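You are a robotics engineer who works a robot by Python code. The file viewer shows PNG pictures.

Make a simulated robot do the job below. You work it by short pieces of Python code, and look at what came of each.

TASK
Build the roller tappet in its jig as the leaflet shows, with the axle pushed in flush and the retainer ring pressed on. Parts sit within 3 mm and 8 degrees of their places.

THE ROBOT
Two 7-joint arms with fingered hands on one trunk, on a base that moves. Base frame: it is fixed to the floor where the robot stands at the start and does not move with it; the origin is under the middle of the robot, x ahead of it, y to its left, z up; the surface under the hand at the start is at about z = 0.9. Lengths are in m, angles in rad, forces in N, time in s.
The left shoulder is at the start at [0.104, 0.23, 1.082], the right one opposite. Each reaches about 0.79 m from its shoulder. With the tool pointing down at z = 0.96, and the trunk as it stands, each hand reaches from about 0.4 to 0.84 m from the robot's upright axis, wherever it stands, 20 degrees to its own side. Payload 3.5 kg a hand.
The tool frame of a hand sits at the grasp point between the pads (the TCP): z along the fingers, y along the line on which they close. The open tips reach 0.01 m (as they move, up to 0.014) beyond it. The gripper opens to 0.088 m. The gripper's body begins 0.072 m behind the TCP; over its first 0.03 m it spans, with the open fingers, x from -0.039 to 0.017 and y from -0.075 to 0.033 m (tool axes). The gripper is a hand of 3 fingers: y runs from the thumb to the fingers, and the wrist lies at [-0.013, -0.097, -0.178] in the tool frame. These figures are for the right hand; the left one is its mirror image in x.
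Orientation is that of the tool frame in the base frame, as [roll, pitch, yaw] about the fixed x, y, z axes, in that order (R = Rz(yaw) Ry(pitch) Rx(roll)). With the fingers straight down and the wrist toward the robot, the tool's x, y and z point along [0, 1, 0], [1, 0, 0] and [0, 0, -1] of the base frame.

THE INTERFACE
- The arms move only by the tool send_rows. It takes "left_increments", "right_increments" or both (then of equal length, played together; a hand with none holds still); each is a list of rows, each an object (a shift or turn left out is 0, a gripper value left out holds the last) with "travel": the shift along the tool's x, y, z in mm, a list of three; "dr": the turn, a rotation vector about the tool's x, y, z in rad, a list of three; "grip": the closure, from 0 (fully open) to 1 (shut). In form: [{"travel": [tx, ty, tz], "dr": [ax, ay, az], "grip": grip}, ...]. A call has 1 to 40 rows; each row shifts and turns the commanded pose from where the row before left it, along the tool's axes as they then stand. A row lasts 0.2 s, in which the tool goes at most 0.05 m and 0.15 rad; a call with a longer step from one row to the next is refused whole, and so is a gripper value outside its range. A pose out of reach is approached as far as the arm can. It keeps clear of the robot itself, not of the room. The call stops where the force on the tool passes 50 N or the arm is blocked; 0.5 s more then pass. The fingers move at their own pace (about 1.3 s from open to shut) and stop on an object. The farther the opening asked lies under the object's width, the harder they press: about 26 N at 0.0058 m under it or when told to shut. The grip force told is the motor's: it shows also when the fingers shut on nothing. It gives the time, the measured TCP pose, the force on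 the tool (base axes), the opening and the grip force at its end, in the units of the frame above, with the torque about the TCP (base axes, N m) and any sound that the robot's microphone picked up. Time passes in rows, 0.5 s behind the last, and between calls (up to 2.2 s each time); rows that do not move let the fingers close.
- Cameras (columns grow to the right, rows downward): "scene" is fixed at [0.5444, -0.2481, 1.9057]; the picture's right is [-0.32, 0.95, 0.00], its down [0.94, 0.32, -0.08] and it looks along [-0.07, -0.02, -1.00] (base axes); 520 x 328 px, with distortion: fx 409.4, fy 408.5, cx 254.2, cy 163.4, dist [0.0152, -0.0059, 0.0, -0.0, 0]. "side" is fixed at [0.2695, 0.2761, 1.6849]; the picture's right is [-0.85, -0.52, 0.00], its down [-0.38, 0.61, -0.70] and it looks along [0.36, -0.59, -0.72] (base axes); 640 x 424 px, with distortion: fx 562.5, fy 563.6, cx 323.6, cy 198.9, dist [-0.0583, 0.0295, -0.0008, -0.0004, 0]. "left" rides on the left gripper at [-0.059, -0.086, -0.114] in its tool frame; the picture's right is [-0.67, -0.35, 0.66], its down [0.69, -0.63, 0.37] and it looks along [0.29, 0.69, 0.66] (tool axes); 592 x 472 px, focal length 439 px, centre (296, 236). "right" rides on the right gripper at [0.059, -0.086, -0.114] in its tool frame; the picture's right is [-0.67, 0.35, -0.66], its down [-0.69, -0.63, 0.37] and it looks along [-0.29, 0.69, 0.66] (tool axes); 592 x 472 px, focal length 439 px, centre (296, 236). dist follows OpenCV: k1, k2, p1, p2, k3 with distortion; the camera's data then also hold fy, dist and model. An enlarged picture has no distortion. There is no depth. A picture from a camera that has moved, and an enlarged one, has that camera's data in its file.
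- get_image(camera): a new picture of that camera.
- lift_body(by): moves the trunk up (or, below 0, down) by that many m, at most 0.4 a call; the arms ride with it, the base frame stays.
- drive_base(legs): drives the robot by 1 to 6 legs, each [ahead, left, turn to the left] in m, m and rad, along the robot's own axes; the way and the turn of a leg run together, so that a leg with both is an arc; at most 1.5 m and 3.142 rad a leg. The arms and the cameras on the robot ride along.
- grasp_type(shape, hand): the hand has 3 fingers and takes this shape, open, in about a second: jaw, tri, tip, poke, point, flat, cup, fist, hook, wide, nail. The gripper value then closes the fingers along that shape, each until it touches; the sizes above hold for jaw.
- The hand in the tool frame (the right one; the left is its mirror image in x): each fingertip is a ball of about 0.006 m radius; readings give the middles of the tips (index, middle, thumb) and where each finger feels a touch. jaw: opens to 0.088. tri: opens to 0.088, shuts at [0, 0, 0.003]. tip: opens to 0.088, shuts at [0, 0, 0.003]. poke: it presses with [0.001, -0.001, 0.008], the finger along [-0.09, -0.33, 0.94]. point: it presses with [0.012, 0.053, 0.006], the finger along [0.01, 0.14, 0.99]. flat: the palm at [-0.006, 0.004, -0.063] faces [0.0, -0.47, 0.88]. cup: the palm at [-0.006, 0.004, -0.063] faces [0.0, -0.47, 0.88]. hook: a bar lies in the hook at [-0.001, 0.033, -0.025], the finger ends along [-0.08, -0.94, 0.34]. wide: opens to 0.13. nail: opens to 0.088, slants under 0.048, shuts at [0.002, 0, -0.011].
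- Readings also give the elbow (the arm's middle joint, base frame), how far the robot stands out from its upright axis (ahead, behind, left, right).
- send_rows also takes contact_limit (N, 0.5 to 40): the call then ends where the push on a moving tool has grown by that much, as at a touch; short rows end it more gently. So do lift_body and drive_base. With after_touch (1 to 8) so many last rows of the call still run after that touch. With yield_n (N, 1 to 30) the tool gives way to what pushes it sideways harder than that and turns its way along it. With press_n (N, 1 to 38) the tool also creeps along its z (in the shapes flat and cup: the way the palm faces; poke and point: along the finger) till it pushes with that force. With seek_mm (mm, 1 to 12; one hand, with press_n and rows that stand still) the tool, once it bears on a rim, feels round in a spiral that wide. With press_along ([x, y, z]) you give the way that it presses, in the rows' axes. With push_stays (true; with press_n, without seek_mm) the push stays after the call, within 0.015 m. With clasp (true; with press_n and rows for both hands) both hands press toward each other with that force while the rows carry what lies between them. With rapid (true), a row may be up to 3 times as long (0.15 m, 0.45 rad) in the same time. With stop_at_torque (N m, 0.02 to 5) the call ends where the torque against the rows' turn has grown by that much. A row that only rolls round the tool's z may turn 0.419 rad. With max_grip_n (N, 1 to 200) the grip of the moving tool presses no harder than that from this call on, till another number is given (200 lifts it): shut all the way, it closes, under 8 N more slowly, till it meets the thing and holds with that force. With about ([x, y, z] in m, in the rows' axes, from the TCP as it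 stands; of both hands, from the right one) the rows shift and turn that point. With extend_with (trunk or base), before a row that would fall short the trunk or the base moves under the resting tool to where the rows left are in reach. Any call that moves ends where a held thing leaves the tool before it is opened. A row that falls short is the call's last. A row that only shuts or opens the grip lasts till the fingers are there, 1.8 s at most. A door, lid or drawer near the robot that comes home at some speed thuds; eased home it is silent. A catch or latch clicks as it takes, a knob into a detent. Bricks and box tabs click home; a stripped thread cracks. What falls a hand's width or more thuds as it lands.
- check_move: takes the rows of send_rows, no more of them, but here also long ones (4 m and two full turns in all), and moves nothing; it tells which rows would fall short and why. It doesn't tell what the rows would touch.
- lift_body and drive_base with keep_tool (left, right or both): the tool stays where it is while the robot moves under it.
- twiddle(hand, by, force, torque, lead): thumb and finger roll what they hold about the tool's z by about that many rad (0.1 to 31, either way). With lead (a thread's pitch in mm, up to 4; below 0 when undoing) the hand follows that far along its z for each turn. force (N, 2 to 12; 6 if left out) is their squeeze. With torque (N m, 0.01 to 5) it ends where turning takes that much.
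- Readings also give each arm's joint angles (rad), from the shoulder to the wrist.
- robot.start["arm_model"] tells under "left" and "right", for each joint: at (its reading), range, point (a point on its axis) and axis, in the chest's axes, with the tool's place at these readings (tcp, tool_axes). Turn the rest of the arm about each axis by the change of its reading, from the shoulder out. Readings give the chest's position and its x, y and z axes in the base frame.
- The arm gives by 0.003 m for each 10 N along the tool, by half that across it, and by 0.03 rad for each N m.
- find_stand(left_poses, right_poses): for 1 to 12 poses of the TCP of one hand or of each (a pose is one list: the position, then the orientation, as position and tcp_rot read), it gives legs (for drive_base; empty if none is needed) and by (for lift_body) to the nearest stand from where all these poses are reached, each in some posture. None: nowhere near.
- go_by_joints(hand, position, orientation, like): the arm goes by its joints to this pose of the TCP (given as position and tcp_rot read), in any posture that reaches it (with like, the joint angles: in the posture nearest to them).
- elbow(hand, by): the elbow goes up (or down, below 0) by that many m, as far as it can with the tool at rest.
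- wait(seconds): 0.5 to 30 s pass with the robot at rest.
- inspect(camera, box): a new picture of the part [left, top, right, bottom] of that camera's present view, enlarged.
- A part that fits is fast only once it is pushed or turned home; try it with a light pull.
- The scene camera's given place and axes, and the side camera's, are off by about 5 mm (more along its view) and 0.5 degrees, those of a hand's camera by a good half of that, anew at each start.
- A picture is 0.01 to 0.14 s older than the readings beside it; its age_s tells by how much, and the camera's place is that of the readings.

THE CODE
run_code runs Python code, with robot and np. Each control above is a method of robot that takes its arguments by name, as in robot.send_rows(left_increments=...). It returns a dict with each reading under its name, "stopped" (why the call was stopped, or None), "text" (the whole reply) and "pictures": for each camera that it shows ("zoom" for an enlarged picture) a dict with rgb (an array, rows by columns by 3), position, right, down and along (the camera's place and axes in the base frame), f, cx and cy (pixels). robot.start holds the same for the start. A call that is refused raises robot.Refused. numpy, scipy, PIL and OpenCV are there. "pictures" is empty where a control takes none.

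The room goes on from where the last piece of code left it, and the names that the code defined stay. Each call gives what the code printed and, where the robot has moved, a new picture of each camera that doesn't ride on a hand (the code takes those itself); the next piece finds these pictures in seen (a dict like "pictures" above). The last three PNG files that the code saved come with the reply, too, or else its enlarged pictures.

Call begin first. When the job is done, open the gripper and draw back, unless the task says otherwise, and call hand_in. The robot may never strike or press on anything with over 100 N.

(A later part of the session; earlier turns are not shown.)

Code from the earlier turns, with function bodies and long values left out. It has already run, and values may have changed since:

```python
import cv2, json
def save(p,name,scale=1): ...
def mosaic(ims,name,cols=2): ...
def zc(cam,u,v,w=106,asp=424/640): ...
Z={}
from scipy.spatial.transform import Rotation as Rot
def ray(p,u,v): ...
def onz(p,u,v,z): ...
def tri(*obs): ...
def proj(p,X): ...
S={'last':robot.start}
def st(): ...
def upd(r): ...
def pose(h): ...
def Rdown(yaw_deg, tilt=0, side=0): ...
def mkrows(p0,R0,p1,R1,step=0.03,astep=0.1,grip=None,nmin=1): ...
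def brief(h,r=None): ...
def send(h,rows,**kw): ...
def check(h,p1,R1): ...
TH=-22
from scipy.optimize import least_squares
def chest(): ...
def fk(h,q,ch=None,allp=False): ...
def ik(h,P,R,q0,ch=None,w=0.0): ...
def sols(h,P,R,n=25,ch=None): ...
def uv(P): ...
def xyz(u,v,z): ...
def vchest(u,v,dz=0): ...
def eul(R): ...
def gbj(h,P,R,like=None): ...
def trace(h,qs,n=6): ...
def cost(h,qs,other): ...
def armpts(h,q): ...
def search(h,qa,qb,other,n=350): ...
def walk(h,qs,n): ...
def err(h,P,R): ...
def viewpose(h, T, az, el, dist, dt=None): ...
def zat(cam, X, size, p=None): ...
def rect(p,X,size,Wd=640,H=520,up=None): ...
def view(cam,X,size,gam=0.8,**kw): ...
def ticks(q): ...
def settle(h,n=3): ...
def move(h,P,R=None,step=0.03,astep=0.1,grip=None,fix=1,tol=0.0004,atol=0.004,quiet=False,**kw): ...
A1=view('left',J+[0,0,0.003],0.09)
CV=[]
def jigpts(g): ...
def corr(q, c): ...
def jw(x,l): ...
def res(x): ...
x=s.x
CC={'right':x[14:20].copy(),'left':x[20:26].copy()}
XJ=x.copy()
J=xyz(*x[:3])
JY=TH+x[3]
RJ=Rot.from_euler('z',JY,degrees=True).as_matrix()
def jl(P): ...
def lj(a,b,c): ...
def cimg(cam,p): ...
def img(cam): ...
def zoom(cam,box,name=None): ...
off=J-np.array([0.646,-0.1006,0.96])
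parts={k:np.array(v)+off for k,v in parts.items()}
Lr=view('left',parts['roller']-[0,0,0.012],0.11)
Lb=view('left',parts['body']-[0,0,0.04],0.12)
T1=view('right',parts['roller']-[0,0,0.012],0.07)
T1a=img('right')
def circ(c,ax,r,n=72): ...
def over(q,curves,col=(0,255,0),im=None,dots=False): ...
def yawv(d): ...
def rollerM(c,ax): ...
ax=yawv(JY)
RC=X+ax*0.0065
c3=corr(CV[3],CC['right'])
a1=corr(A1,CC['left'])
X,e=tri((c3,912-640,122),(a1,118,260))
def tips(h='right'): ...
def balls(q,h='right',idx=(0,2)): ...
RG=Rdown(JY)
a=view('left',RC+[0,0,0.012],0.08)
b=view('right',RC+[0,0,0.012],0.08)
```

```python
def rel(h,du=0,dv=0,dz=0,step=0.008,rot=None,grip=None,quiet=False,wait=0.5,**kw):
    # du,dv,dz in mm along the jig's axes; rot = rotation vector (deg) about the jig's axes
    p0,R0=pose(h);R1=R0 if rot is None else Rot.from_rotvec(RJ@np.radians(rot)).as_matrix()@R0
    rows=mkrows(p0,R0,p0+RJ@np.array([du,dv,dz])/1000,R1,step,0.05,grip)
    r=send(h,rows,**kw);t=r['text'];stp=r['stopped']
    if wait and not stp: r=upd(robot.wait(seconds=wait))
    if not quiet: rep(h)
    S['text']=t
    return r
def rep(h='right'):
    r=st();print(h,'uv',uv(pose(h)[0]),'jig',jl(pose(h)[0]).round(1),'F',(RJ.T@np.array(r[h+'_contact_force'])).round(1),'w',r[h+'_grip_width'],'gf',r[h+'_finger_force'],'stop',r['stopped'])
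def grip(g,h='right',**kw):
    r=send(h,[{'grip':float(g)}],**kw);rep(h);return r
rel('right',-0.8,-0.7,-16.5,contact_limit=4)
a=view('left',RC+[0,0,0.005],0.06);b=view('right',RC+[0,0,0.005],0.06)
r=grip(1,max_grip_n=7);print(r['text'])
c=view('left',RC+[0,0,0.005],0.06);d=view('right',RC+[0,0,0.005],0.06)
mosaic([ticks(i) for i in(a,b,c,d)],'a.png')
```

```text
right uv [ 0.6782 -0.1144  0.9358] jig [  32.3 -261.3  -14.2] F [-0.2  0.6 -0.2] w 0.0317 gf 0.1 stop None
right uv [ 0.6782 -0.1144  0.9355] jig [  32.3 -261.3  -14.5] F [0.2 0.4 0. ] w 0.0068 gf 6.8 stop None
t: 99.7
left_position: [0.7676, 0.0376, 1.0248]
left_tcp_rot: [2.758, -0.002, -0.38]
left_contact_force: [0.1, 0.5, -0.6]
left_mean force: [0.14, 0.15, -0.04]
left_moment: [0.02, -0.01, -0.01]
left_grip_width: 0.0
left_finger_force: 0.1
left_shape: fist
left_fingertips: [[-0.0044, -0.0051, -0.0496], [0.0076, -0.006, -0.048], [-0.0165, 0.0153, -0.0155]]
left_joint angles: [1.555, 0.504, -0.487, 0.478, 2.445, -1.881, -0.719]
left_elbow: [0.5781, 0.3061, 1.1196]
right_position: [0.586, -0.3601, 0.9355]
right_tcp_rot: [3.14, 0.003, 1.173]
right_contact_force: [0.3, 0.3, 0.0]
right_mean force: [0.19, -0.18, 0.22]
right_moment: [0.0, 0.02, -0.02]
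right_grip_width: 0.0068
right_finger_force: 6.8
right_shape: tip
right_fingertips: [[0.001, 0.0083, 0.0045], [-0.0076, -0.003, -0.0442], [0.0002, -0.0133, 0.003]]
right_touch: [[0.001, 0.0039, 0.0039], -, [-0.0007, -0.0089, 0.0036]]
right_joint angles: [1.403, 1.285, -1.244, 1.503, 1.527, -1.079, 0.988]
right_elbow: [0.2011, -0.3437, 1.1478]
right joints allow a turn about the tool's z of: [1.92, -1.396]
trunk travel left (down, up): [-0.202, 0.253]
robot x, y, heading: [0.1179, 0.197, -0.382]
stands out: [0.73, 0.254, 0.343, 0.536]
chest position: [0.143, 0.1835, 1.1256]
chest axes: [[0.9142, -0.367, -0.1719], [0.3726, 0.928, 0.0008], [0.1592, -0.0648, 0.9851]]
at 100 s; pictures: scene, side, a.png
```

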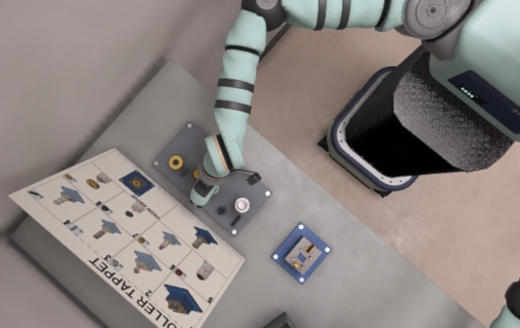

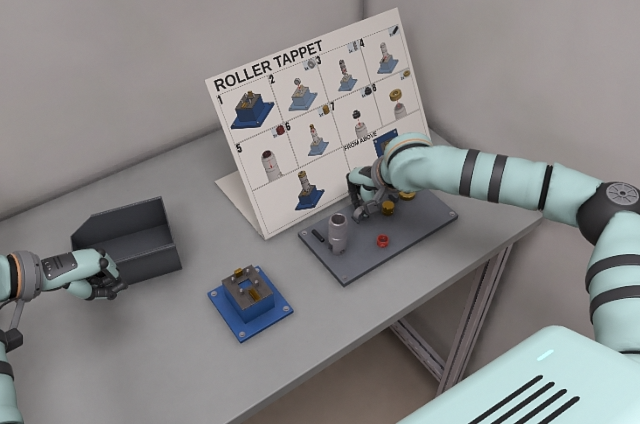

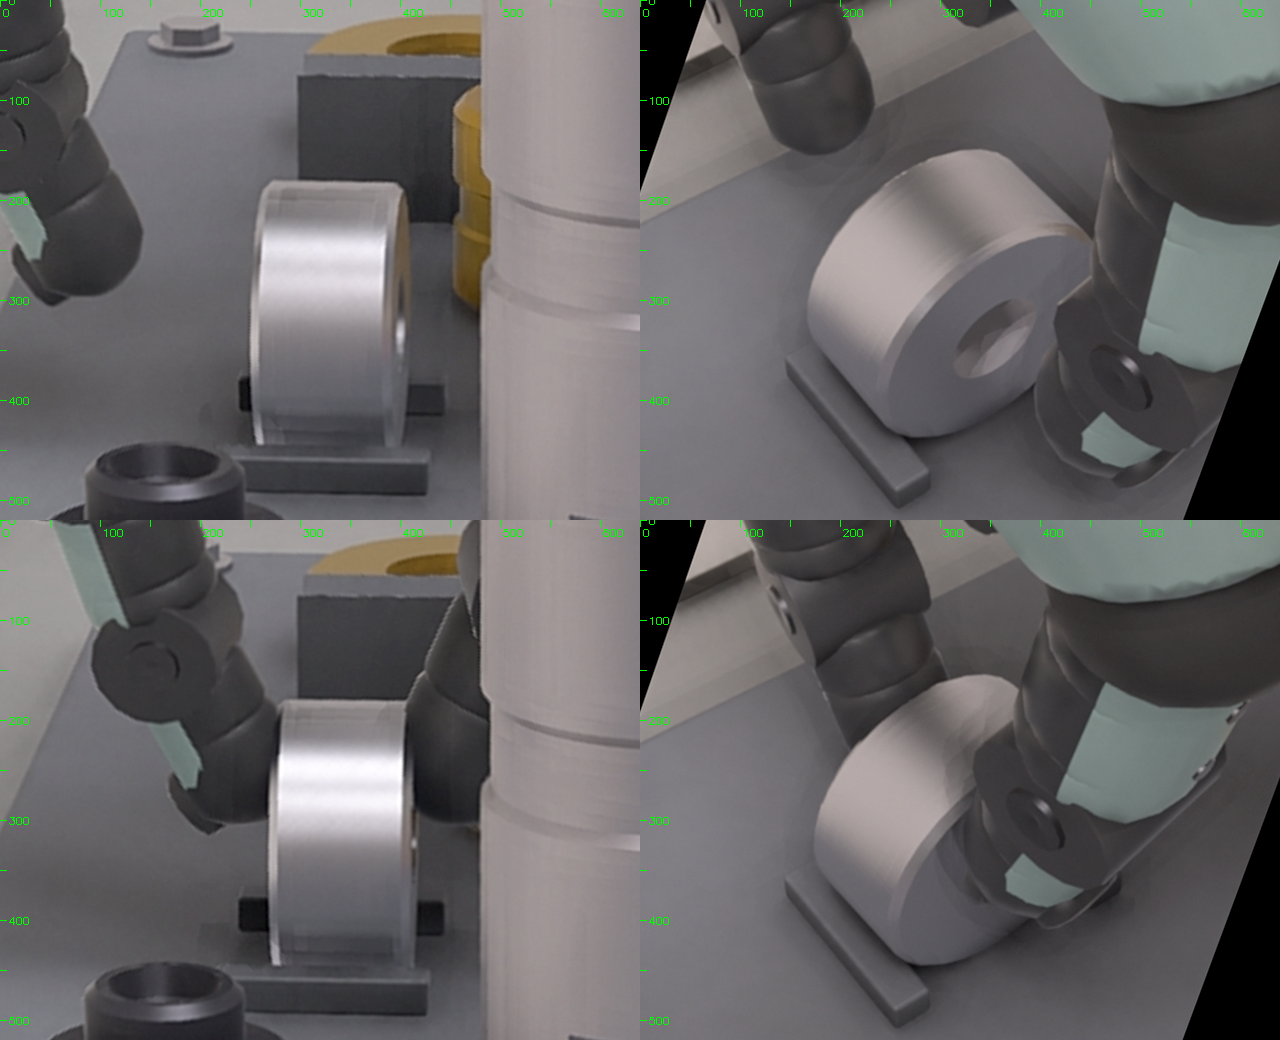

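```python
rel('right',0,0,24,step=0.006)
rel('right',0,0,80,step=0.025)
move('right',lj(2.5,0,90),RG,fix=0)
move('right',lj(2.5,0,38),RG,step=0.015,fix=0)
print(st()['right_fingertips'],st()['right_touch'])
def jigM():
    pts=jigpts(XJ[4:14]);L=lambda *ks:[lj(*pts[k]) for k in ks]
    return [L(k) for k in('fl','fr','nl','nr')]+[L('Pfl','Pfr','Pnr','Pnl','Pfl'),L('Vfl','Vnl'),L('Vfr','Vnr'),L('Tfl','Tfr')]
a=view('left',lj(0,0,18),0.07);b=view('right',lj(0,0,15),0.07)
mosaic([over(a,jigM()),over(b,jigM())],'a.png')
```

```text
right uv [ 0.6774 -0.1144  0.961 ] jig [  31.4 -261.4   11. ] F [-0.2  0.  -0.3] w 0.0072 gf 7.3 stop None
right uv [ 0.6764 -0.115   1.0405] jig [  30.5 -262.    90.5] F [ 0.6 -0.1 -1.1] w 0.0072 gf 7.4 stop None
right at [0.6513 0.1509 1.0408] err mm [-0.8 -3.7 -0.8] deg [-0.09 -0.   -0.22] F [0.0, -0.2, -0.6] w 0.0072 gf 7.0 stop None
right at [0.6518 0.1451 0.986 ] err mm [-1.2  2.1  2. ] deg [-0.21  0.06  0.3 ] F [0.2, -0.1, -0.6] w 0.0072 gf 7.0 stop None
[[0.001, 0.0083, 0.0045], [-0.0073, -0.0018, -0.0487], [0.0013, -0.0118, 0.0026]] [[0.0008, 0.0055, 0.004], None, [0.0012, -0.008, 0.0034]]
at 109 s; pictures: scene, side, a.png
```

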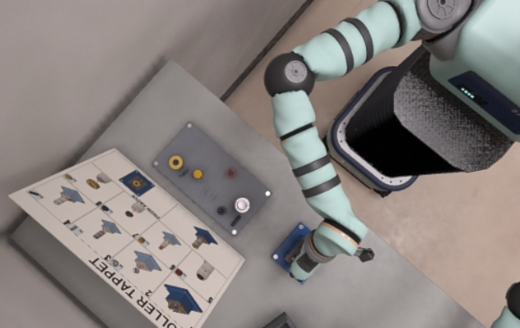

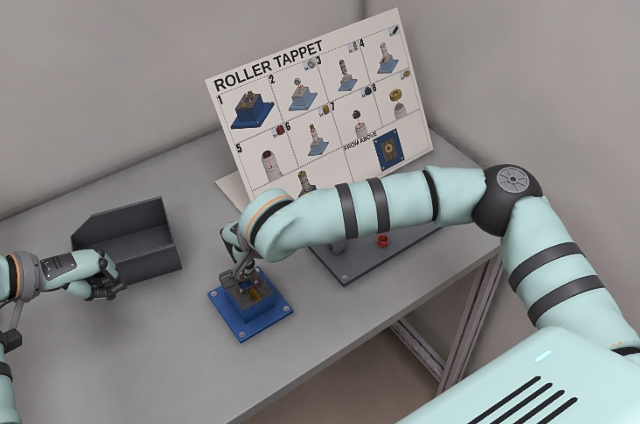

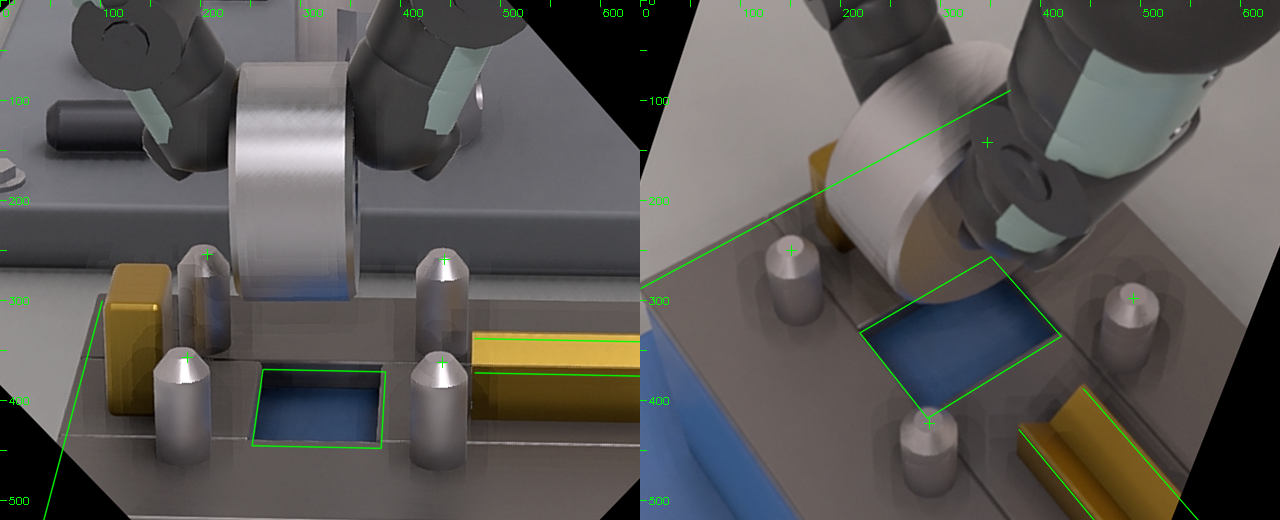

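```python
def reg(q,d):
    pts=jigpts(XJ[4:14])
    def mk(x):
        n=dict(q);dR=Rot.from_rotvec(np.radians(x[3:])).as_matrix();n['position']=q['position']+x[:3]/1000
        for k in('right','down','along'): n[k]=dR@q[k]
        return n
    def f(x):
        n=mk(x);return np.r_[np.concatenate([(proj(n,lj(*pts[k]))[0]-px)/1.2 for k,px in d.items()]),x[:3]/0.8,x[3:]/0.2]
    s=least_squares(f,np.zeros(6));return mk(s.x)
def cdist(q,curve,px):
    P=proj(q,curve);A=P[:-1];B=P[1:];D=B-A;t=np.clip(((px-A)*D).sum(1)/np.maximum((D*D).sum(1),1e-9),0,1)
    N=A+D*t[:,None];dd=np.linalg.norm(N-px,axis=1);i=dd.argmin()
    return dd[i]*np.sign(D[i,0]*(px[1]-N[i,1])-D[i,1]*(px[0]-N[i,0]))
def hull(q,pts):
    P=proj(q,pts).astype(np.float32);h=cv2.convexHull(P,returnPoints=False)[:,0];return pts[np.r_[h,h[0]]]
def fit(model,x0,data,prior=None):
    # data: list of (view, key, [pixels]); model(x)->dict key->3D curve; key ending in * = silhouette of point cloud
    def f(x):
        M=model(x);o=[]
        for q,k,pxs in data:
            c=M[k]
            if k.endswith('*'): c=hull(q,c)
            for px in pxs:
                if len(c)==1: o+=list(proj(q,c)[0]-px)
                else: o.append(cdist(q,c,np.array(px,float)))
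        if prior is not None: o+=list((x-x0)/np.array(prior))
        return np.array(o)
    s=least_squares(f,np.array(x0,float),diff_step=None,x_scale=1.0,jac=lambda x:np.stack([(f(x+0.02*e)-f(x-0.02*e))/0.04 for e in np.eye(len(x))],1))
    print('fit',s.x.round(2),'res',s.fun.round(1));return s.x
def rollM(x):
    c=lj(*x[:3]);a_=RJ@Rot.from_euler('zy',x[3:5],degrees=True).apply([1,0,0])
    cs=rollerM(c,a_);return {'sil*':np.vstack([cs[0],cs[1],cs[3],cs[4]]),'near':cs[0],'hole':cs[2]}
a=reg(a,{'fl':(182,351),'fr':(203,248),'nr':(443,252),'nl':(439,356)})
b=reg(b,{'fl':(152,244),'nr':(493,292),'nl':(289,416)})
xr=fit(rollM,[2.5,0,25,0,0],[(a,'sil*',[(260,62),(330,62),(260,299),(335,299),(230,200),(359,200)]),(b,'sil*',[(295,302),(186,165),(340,41),(225,243),(240,82)]),(b,'near',[(257,255),(280,195)])],prior=[5,5,5,2,2])
M=rollM(xr)
mosaic([over(a,jigM()+[hull(a,M['sil*']),M['near']]),over(b,jigM()+[hull(b,M['sil*']),M['near']])],'a.png')
```

```text
fit [ 2.27 -1.66 25.89 -0.44  1.6 ] res [ 0.8  1.3  1.5  1.3  2.9  2.5 -1.2 -1.8  4.5  4.9  0.5 -0.2 -3.5 -0.  -0.3  0.2 -0.2  0.8]
at 109 s; pictures: a.png
```

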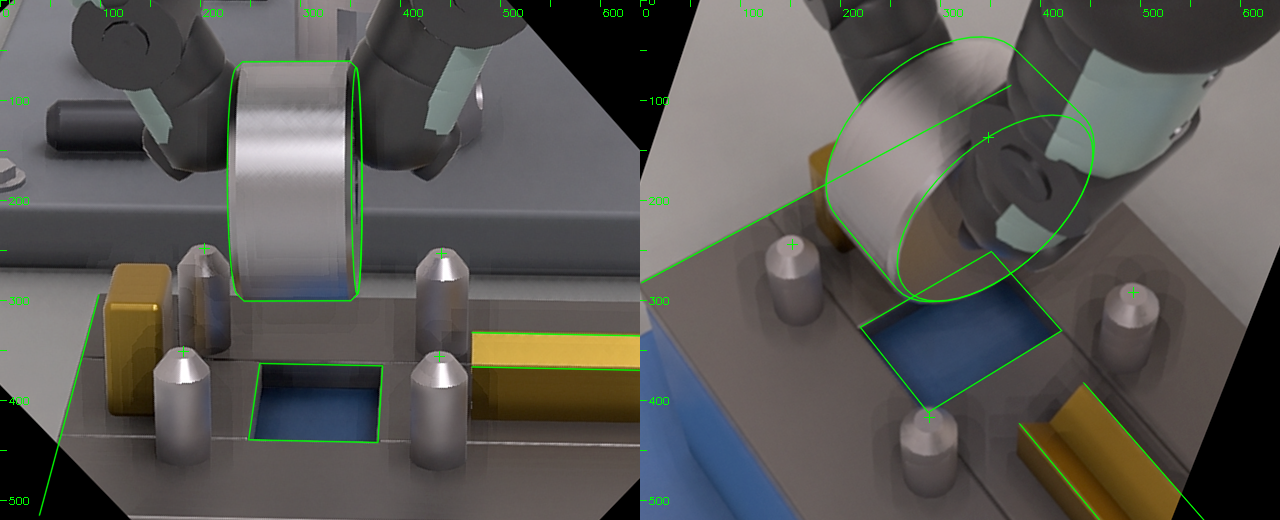

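```python
rel('right',-2.3,1.7,-3)
rel('right',0,0,-8,step=0.003,contact_limit=2.5)
a=view('left',lj(0,0,10),0.06);b=view('right',lj(0,0,10),0.06)
mosaic([ticks(a),ticks(b)],'a.png')
```

```text
right uv [0.6496 0.1473 0.9835] jig [ 1.6  0.1 33.5] F [ 0.5  0.4 -0.4] w 0.0072 gf 6.6 stop None
right uv [0.6487 0.1466 0.9748] jig [ 0.7 -0.6 24.8] F [ 0.1  0.2 -0.7] w 0.0072 gf 6.8 stop None
at 112 s; pictures: scene, side, a.png
```

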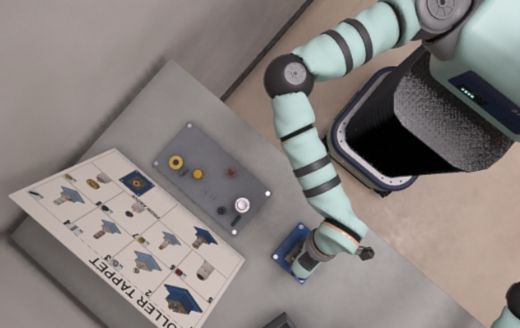

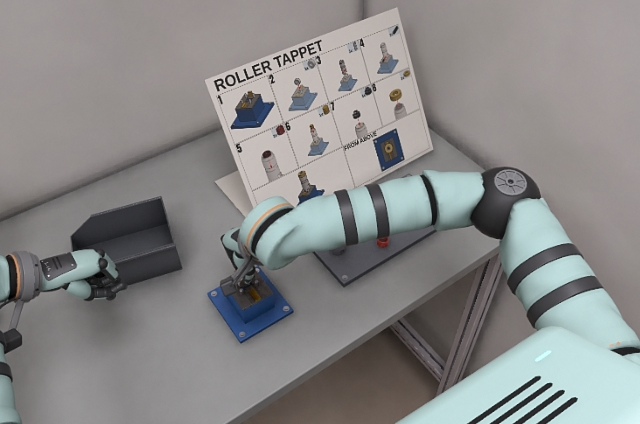

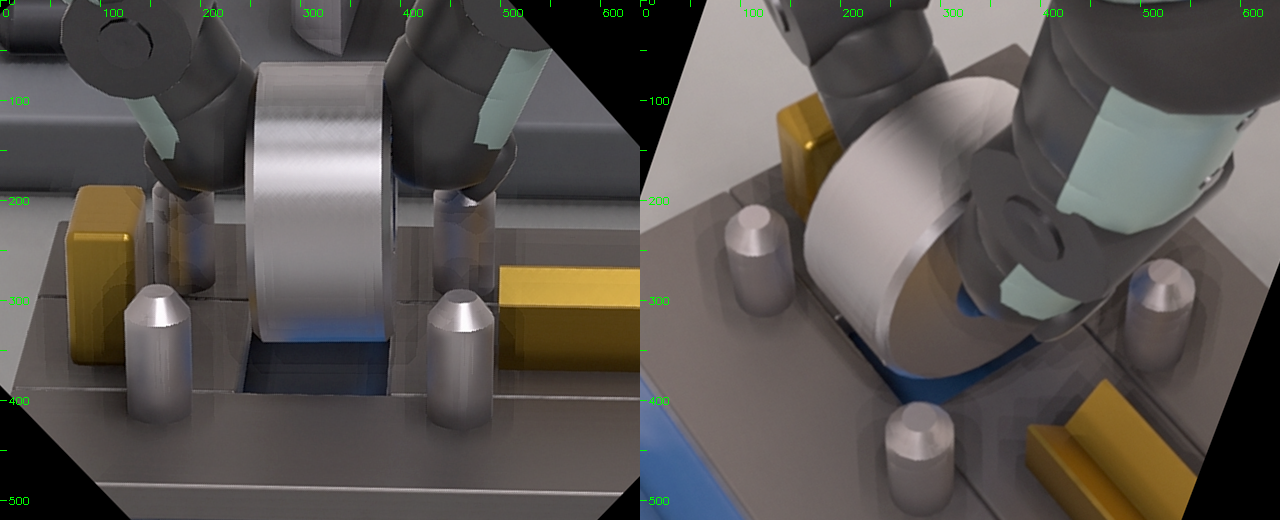

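```python
rel('right',0.3,0,-2,step=0.001,contact_limit=2)
rel('right',0,0,-4,step=0.0007,contact_limit=1.5)
a=view('left',lj(0,0,10),0.06);b=view('right',lj(0,0,10),0.06)
mosaic([ticks(a),ticks(b)],'a.png')
```

```text
right uv [0.65   0.1457 0.9737] jig [ 2.  -1.5 23.7] F [-0.5  0.4 -0.2] w 0.0072 gf 7.5 stop None
right uv [0.6487 0.1457 0.9694] jig [ 0.7 -1.5 19.4] F [-0.1 -0.   0.6] w 0.007 gf 6.7 stop None
at 115 s; pictures: scene, side, a.png
```

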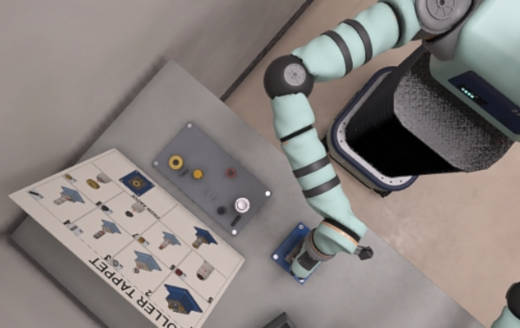

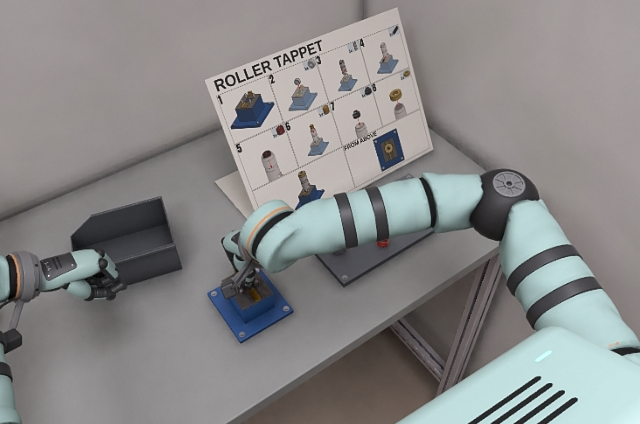

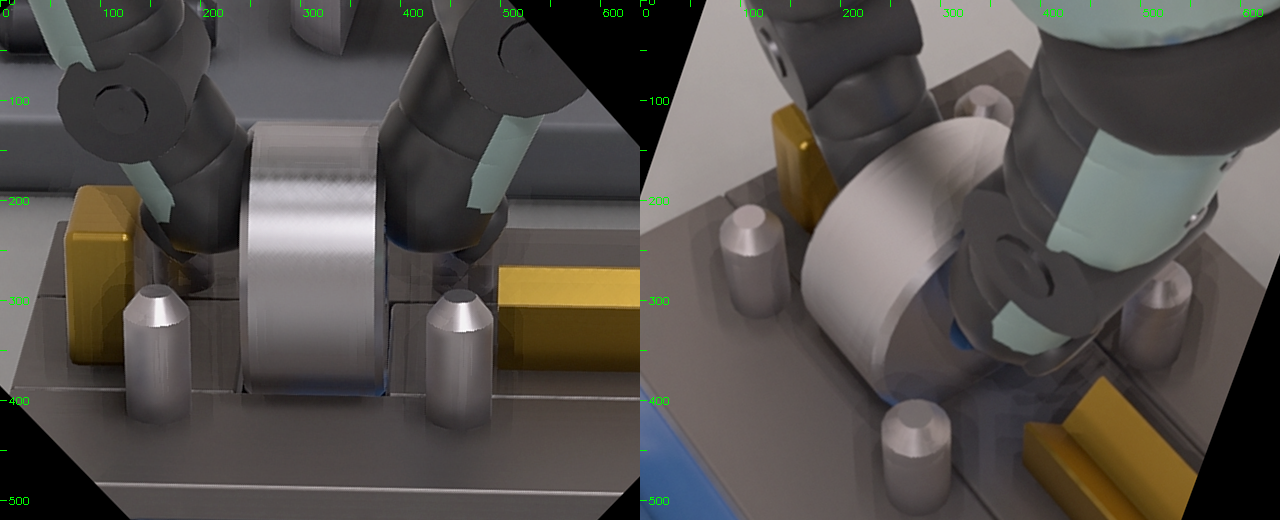

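```python
r=grip(0.80);print(r['right_fingertips'],r.get('right_touch'))
a=view('left',lj(0,0,10),0.06)
rel('right',0,0,14,step=0.003,contact_limit=3)
b=view('left',lj(0,0,10),0.06)
mosaic([ticks(a),ticks(b)],'a.png')
```

```text
right uv [0.6486 0.1459 0.9705] jig [ 0.5 -1.3 20.5] F [-4.3  0.   2.3] w 0.0152 gf 0.1 stop None
[[0.0, 0.0114, 0.0024], [-0.0073, -0.002, -0.0498], [0.0006, -0.0155, 0.0033]] [[0.0028, 0.0155, 0.006], None, None]
right uv [0.6513 0.1474 0.9821] jig [ 3.3  0.2 32.1] F [ 0.1 -0.1  0.1] w 0.0165 gf 0.0 stop None
at 119 s; pictures: scene, side, a.png
```

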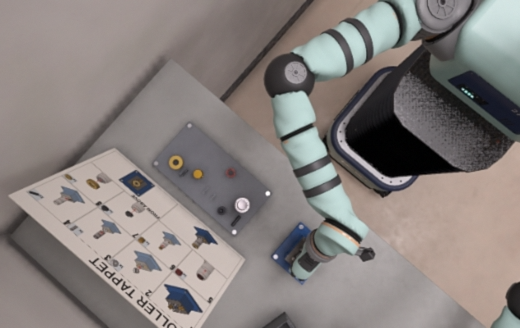

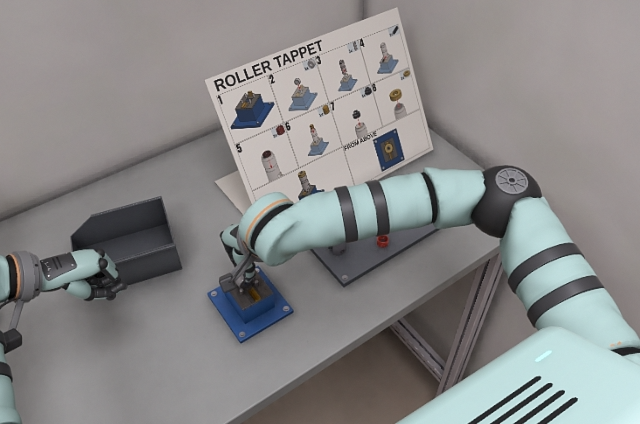

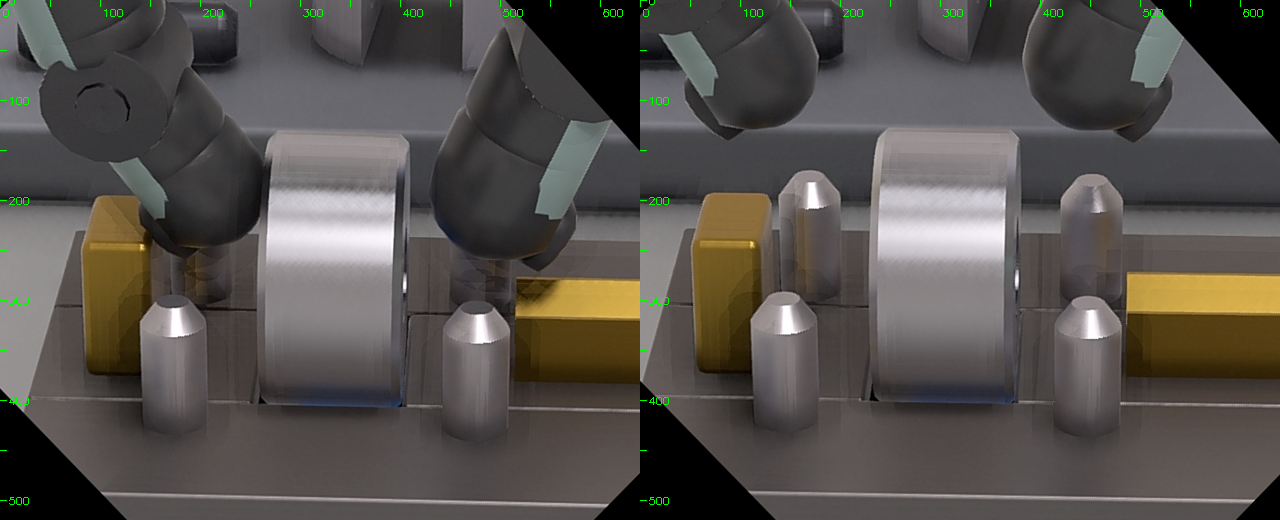

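```python
rel('right',0,0,70,step=0.02)
r=upd(robot.grasp_type(shape='tri',hand='right'))
B0=xyz(0.639,-0.064,0.912)
move('right',B0+[0,0,0.125],RG,fix=0,grip=0.3)
print(st()['right_fingertips'])
a=view('left',B0+[0,0,0.04],0.11);b=view('right',B0+[0,0,0.04],0.09)
c=view('left',B0+[0,0,0.012],0.05)
mosaic([ticks(a),ticks(b),ticks(c)],'a.png')
```

```text
right uv [0.6476 0.1464 1.0533] jig [ -0.4  -0.9 103.3] F [ 0.4 -0.3  0.1] w 0.0165 gf 0.0 stop None
right at [ 0.6408 -0.0627  1.0379] err mm [-1.8 -1.3 -0.9] deg [0.15 0.17 0.01] F [-0.1, 0.5, -0.5] w 0.0626 gf 0.0 stop None
[[0.0072, 0.0371, 0.0034], [-0.0076, 0.0372, 0.003], [-0.0002, -0.0377, 0.0024]]
at 124 s; pictures: scene, side, a.png
```

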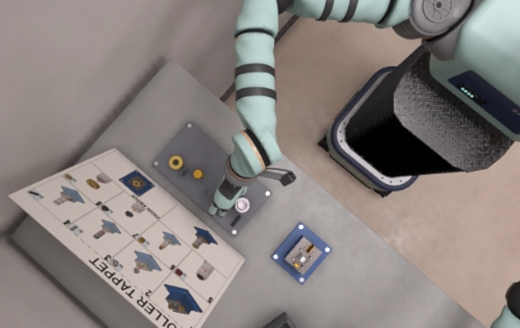

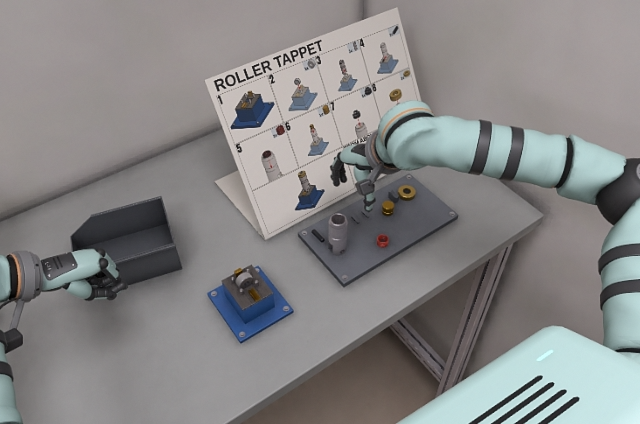

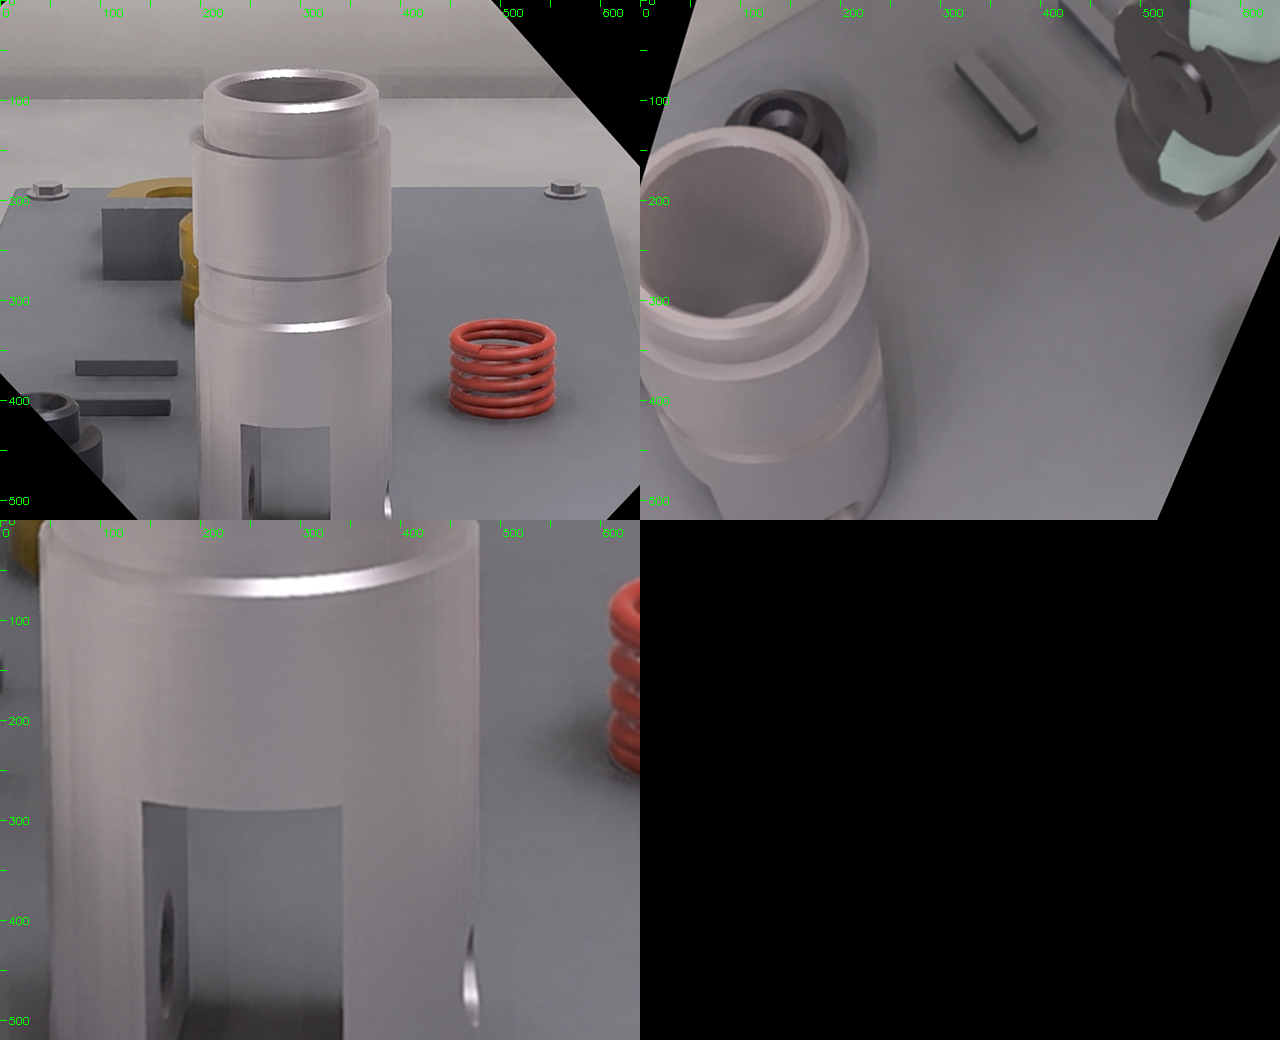

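```python
X,e=tri((a,291,89),(b,95,224));print(uv(X),e)
B0=np.r_[X[:2],0.912]
move('right',lj(-60,-60,130),RG,fix=0)
s1=zoom('scene',[145,115,280,240]);s2=zoom('side',[290,165,470,290])
move('right',B0+[0,0,0.11],RG,fix=0)
a=view('left',B0+[0,0,0.038],0.11);b=view('right',B0+[0,0,0.045],0.09)
c=view('left',B0+[0,0,0.012],0.05)
mosaic([ticks(a),ticks(b),ticks(c)],'a.png');mosaic([Z['sc_tray'],s1],'b.png')
```

```text
[ 0.6434 -0.0348  0.9887] [0.0002 0.0002]
right at [0.5871 0.0843 1.079 ] err mm [0.5 3.5 1. ] deg [0.09 0.06 0.07] F [-0.8, -0.8, 0.4] w 0.0626 gf 0.1 stop None
right at [ 0.6423 -0.0329  1.0219] err mm [ 1.1 -1.9  0.1] deg [-0.03 -0.11 -0.33] F [0.1, -0.1, -0.7] w 0.0626 gf 0.0 stop None
at 130 s; pictures: scene, side, a.png, b.png
```

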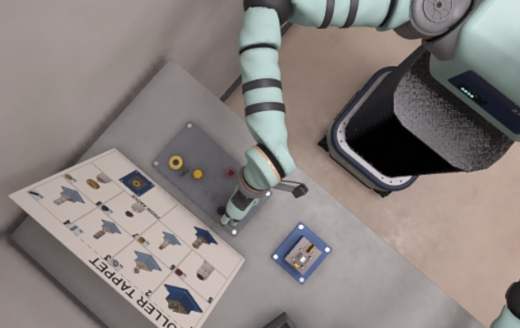

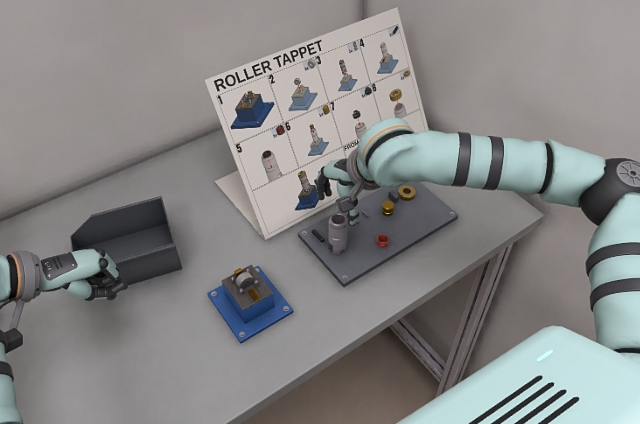

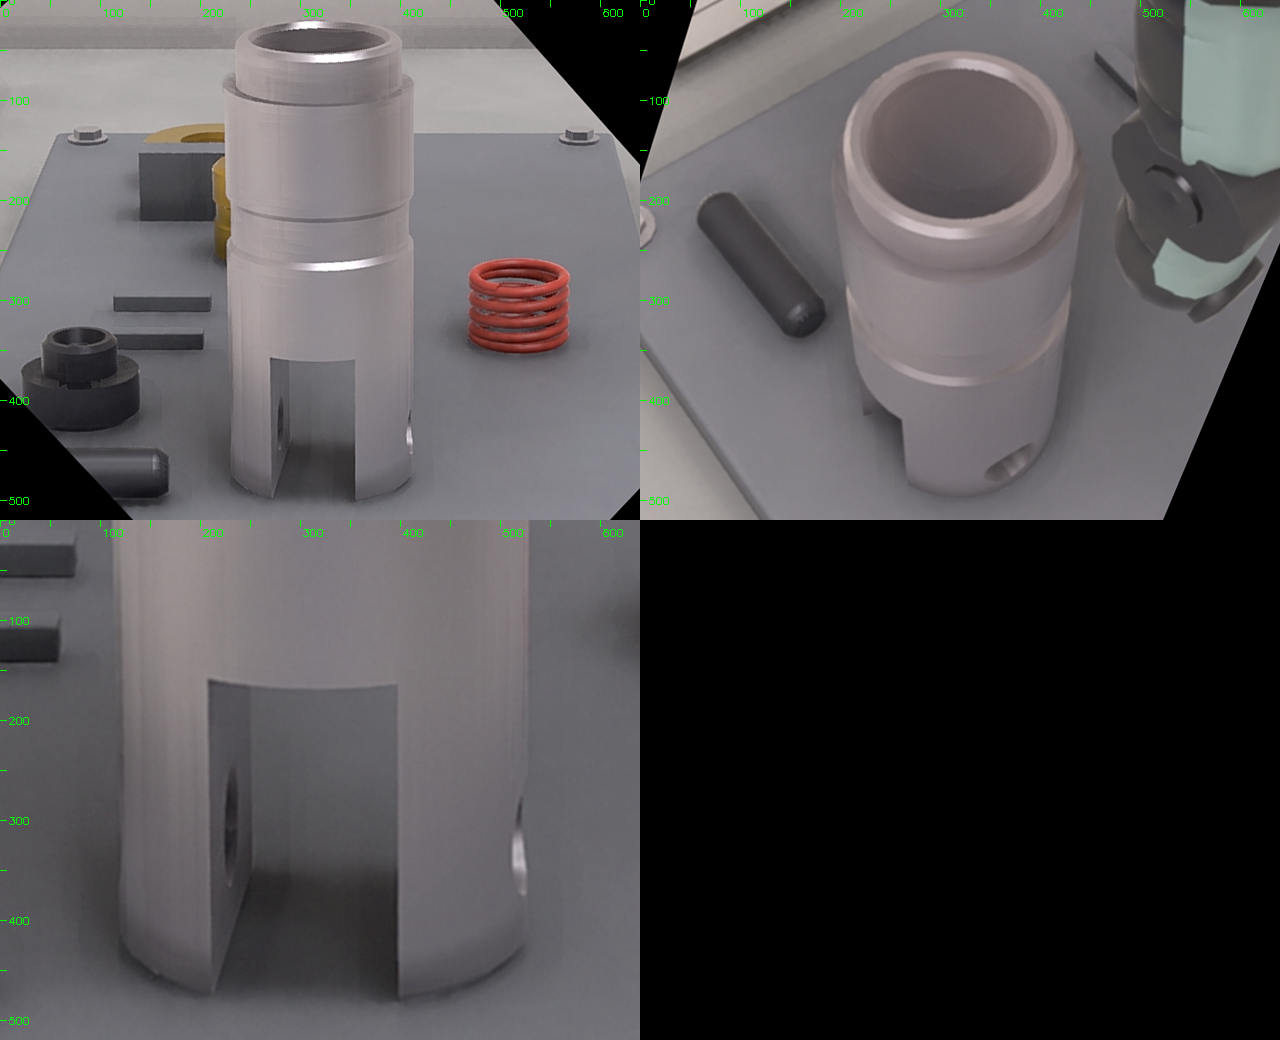

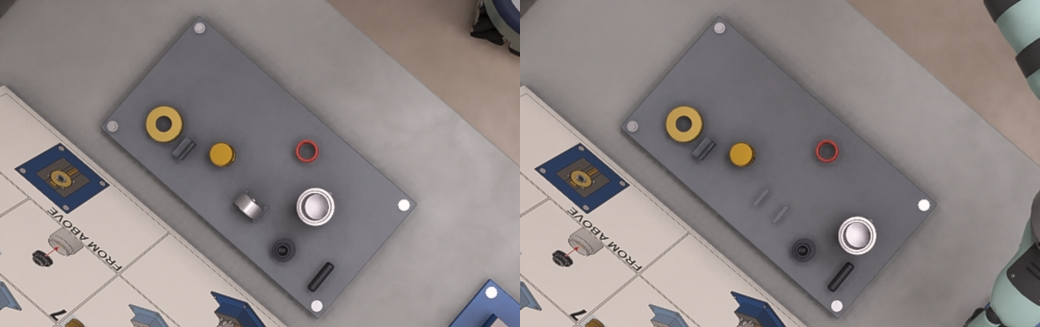

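```python
def bodyM(x,g=(7.25,25.0,76.5)):
    # x: bottom centre (jig mm), yaw, tilt about u, tilt about v (deg)
    hw,sh,Hh=g
    Rb=Rot.from_euler('zxy',x[3:6],degrees=True).as_matrix()
    T=lambda P:np.array([lj(*(np.array(x[:3])+Rb@p)) for p in np.atleast_2d(P)])
    cz=lambda r,z:circ([0,0,z],[0,0,1],r,48)
    cv_=np.sqrt(256-hw*hw)
    M={'sil*':T(np.vstack([cz(16,1),cz(16,Hh-8)])),'neck*':T(np.vstack([cz(14,Hh-8),cz(14,Hh-1)])),'bore':T(cz(11.0,Hh-1.2)),'rim':T(cz(13,Hh)),'bot':T(cz(15.6,0))}
    for nu,su in(('f',1),('n',-1)):
        for nv,sv in(('l',1),('r',-1)):
            M['e'+nu+nv]=T([[su*hw,sv*cv_,0],[su*hw,sv*cv_,sh]]);M['t'+nu+nv]=T([su*hw,sv*cv_,sh]);M['b'+nu+nv]=T([su*hw,sv*cv_,0])
    t=np.linspace(0,2*np.pi,25);M['hole']=T(np.stack([-np.sqrt(256-(4.5*np.cos(t))**2),4.5*np.cos(t),9+4.5*np.sin(t)],1));M['hc']=T([-16,0,9]);M['top']=T([0,0,Hh])
    return M
def showB(q,M): return over(q,[hull(q,M['sil*']),M['rim'],M['efl'],M['enl'],M['efr'],M['hole']])
x0=np.r_[jl(B0),-6,0,0,7.25,25,76.5]
xb=fit(lambda x:bodyM(x[:6],x[6:]),x0,[(c,'sil*',[(120,200),(527,200),(120,400),(527,400)]),(c,'tfl',[(208,160)]),(c,'tnl',[(398,165)]),(c,'bfl',[(213,473)]),(c,'bnl',[(399,477)]),(c,'efr',[(251,200),(251,330)]),
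  (a,'sil*',[(223,100),(413,100)]),(a,'top',[(319,40)]),(b,'top',[(320,140)]),(b,'sil*',[(193,190),(445,190),(416,380),(215,370)]),(b,'tnl',[(262,419)]),(b,'hc',[(370,462)])],prior=[5,5,5,5,.2,.2,1,1,1])
M=bodyM(xb[:6],xb[6:]);mosaic([showB(a,M),showB(b,M)],'a.png')
print(uv(lj(*xb[:3])))
```

```text
fit [  -3.56 -180.97  -38.08   -4.5     0.45    0.04    7.25   25.24   76.07] res [ 2.2  2.5 -0.2  0.2  1.3  0.2  3.   1.3 -1.7 -0.8  0.8  1.9 -0.2 -0.8 -3.8  3.3  2.6  5.  -2.  -6.1  0.6 -2.1 -0.1 -0.  -2.4 -6.3 -0.8 -5.2 -0.1  0.2 -0.
  0.3  2.3  0.2  0.   0.2 -0.4]
[ 0.643  -0.0337  0.9119]
at 130 s; pictures: a.png
```

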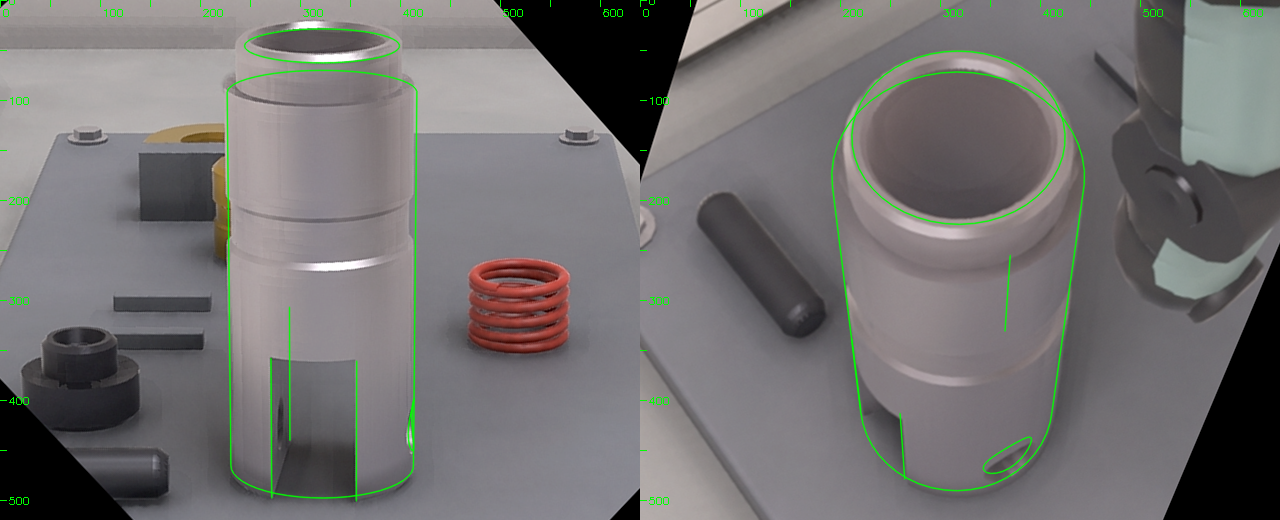

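```python
B0=lj(*xb[:3]);RB=Rdown(JY-4.7)
move('right',B0+RJ@np.array([0.001,-0.0007,0.10]),RB,grip=0.48,fix=0)
p=jl(pose('right')[0]);t=xb[:3]+[1,-0.7,64.5]
rel('right',*(t-p),step=0.006,contact_limit=3)
print(st()['right_fingertips'])
a=view('left',B0+[0,0,0.06],0.08);b=view('right',B0+[0,0,0.065],0.08)
mosaic([over(a,balls(a,idx=(0,1,2))+[M['rim']],dots=True),over(b,balls(b,idx=(0,1,2))+[M['rim']],dots=True)],'a.png')
```

```text
right at [ 0.6441 -0.0341  1.0115] err mm [-0.  -0.3  0.4] deg [-0.03  0.    0.3 ] F [0.2, -0.3, 0.5] w 0.0442 gf 0.1 stop None
right uv [ 0.6443 -0.0337  0.9776] jig [  -2.3 -180.9   27.6] F [ 0.2 -0.3 -0.1] w 0.0455 gf 0.0 stop None
[[0.0075, 0.0283, 0.0037], [-0.0069, 0.0294, 0.0029], [0.001, -0.0286, 0.0028]]
at 134 s; pictures: scene, side, a.png
```

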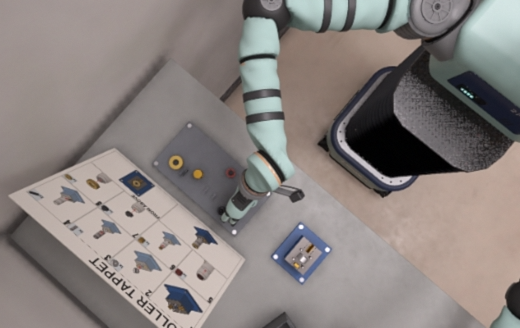

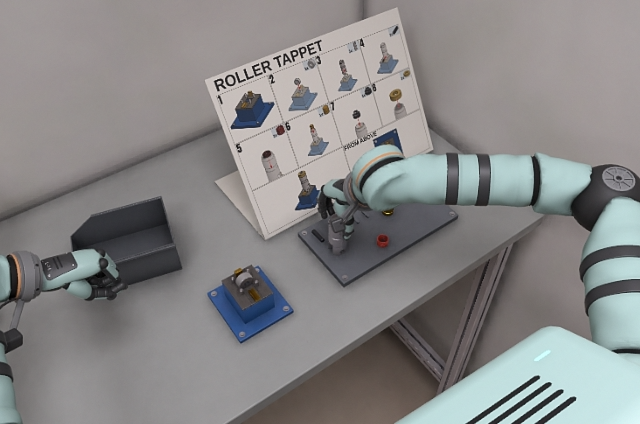

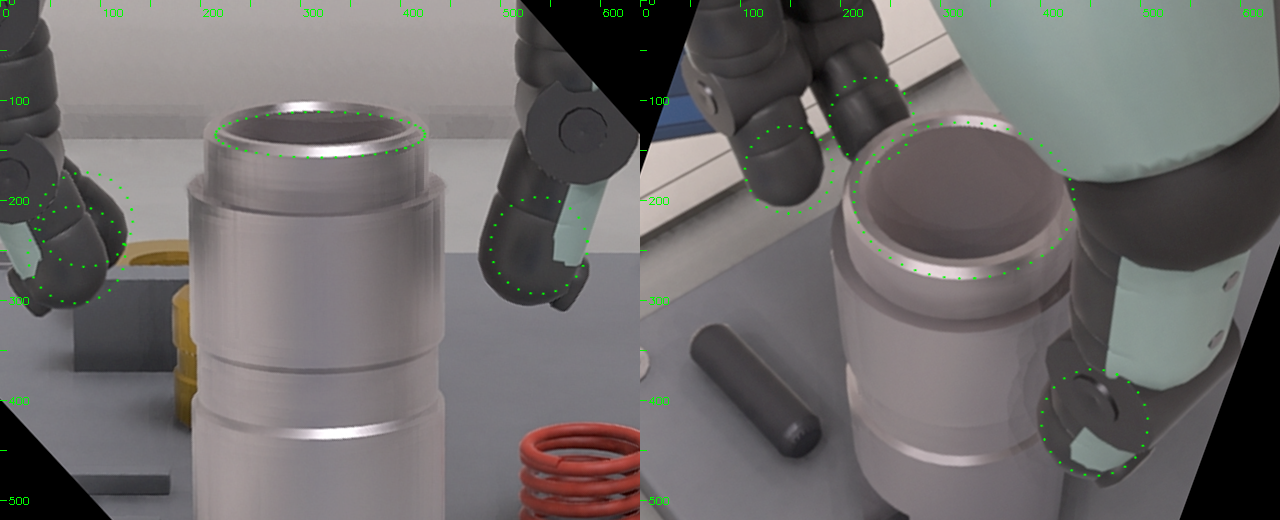

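```python
rel('right',-2.2,0,0)
r=grip(1,max_grip_n=6);print(r['right_fingertips'],r.get('right_touch'))
a=view('left',B0+[0,0,0.038],0.11)
r=send('right',[{'grip':1}]*3,max_grip_n=12);rep();print(r['right_fingertips'],r.get('right_touch'))
rel('right',0,0,12,step=0.004)
b=view('left',B0+[0,0,0.05],0.11)
mosaic([ticks(a),ticks(b)],'a.png')
```

```text
right uv [ 0.6431 -0.0358  0.9766] jig [  -3.5 -183.    26.6] F [-0.1  0.3  0.7] w 0.0455 gf 0.0 stop None
right uv [ 0.6423 -0.035   0.9769] jig [  -4.3 -182.2   26.9] F [ 0.5 -0.7  0.7] w 0.0265 gf 5.8 stop None
[[0.0072, 0.0197, 0.0032], [-0.0065, 0.0187, 0.0035], [0.0, -0.0196, 0.0024]] [[0.0059, 0.0147, 0.0029], [-0.006, 0.0144, 0.0024], [-0.0004, -0.0154, 0.0027]]
right uv [ 0.6422 -0.0351  0.9768] jig [  -4.4 -182.4   26.8] F [ 1.  -0.4  0.1] w 0.0256 gf 8.8 stop None
[[0.0084, 0.0204, 0.0031], [-0.0081, 0.018, 0.0026], [-0.0004, -0.02, 0.0016]] [[0.0073, 0.0153, 0.0031], [-0.0047, 0.0146, 0.003], [0.0013, -0.016, 0.002]]
right uv [ 0.6428 -0.0333  0.9883] jig [  -3.8 -180.6   38.3] F [-0.1 -0.  -2. ] w 0.0246 gf 12.3 stop None
at 139 s; pictures: scene, side, a.png
```

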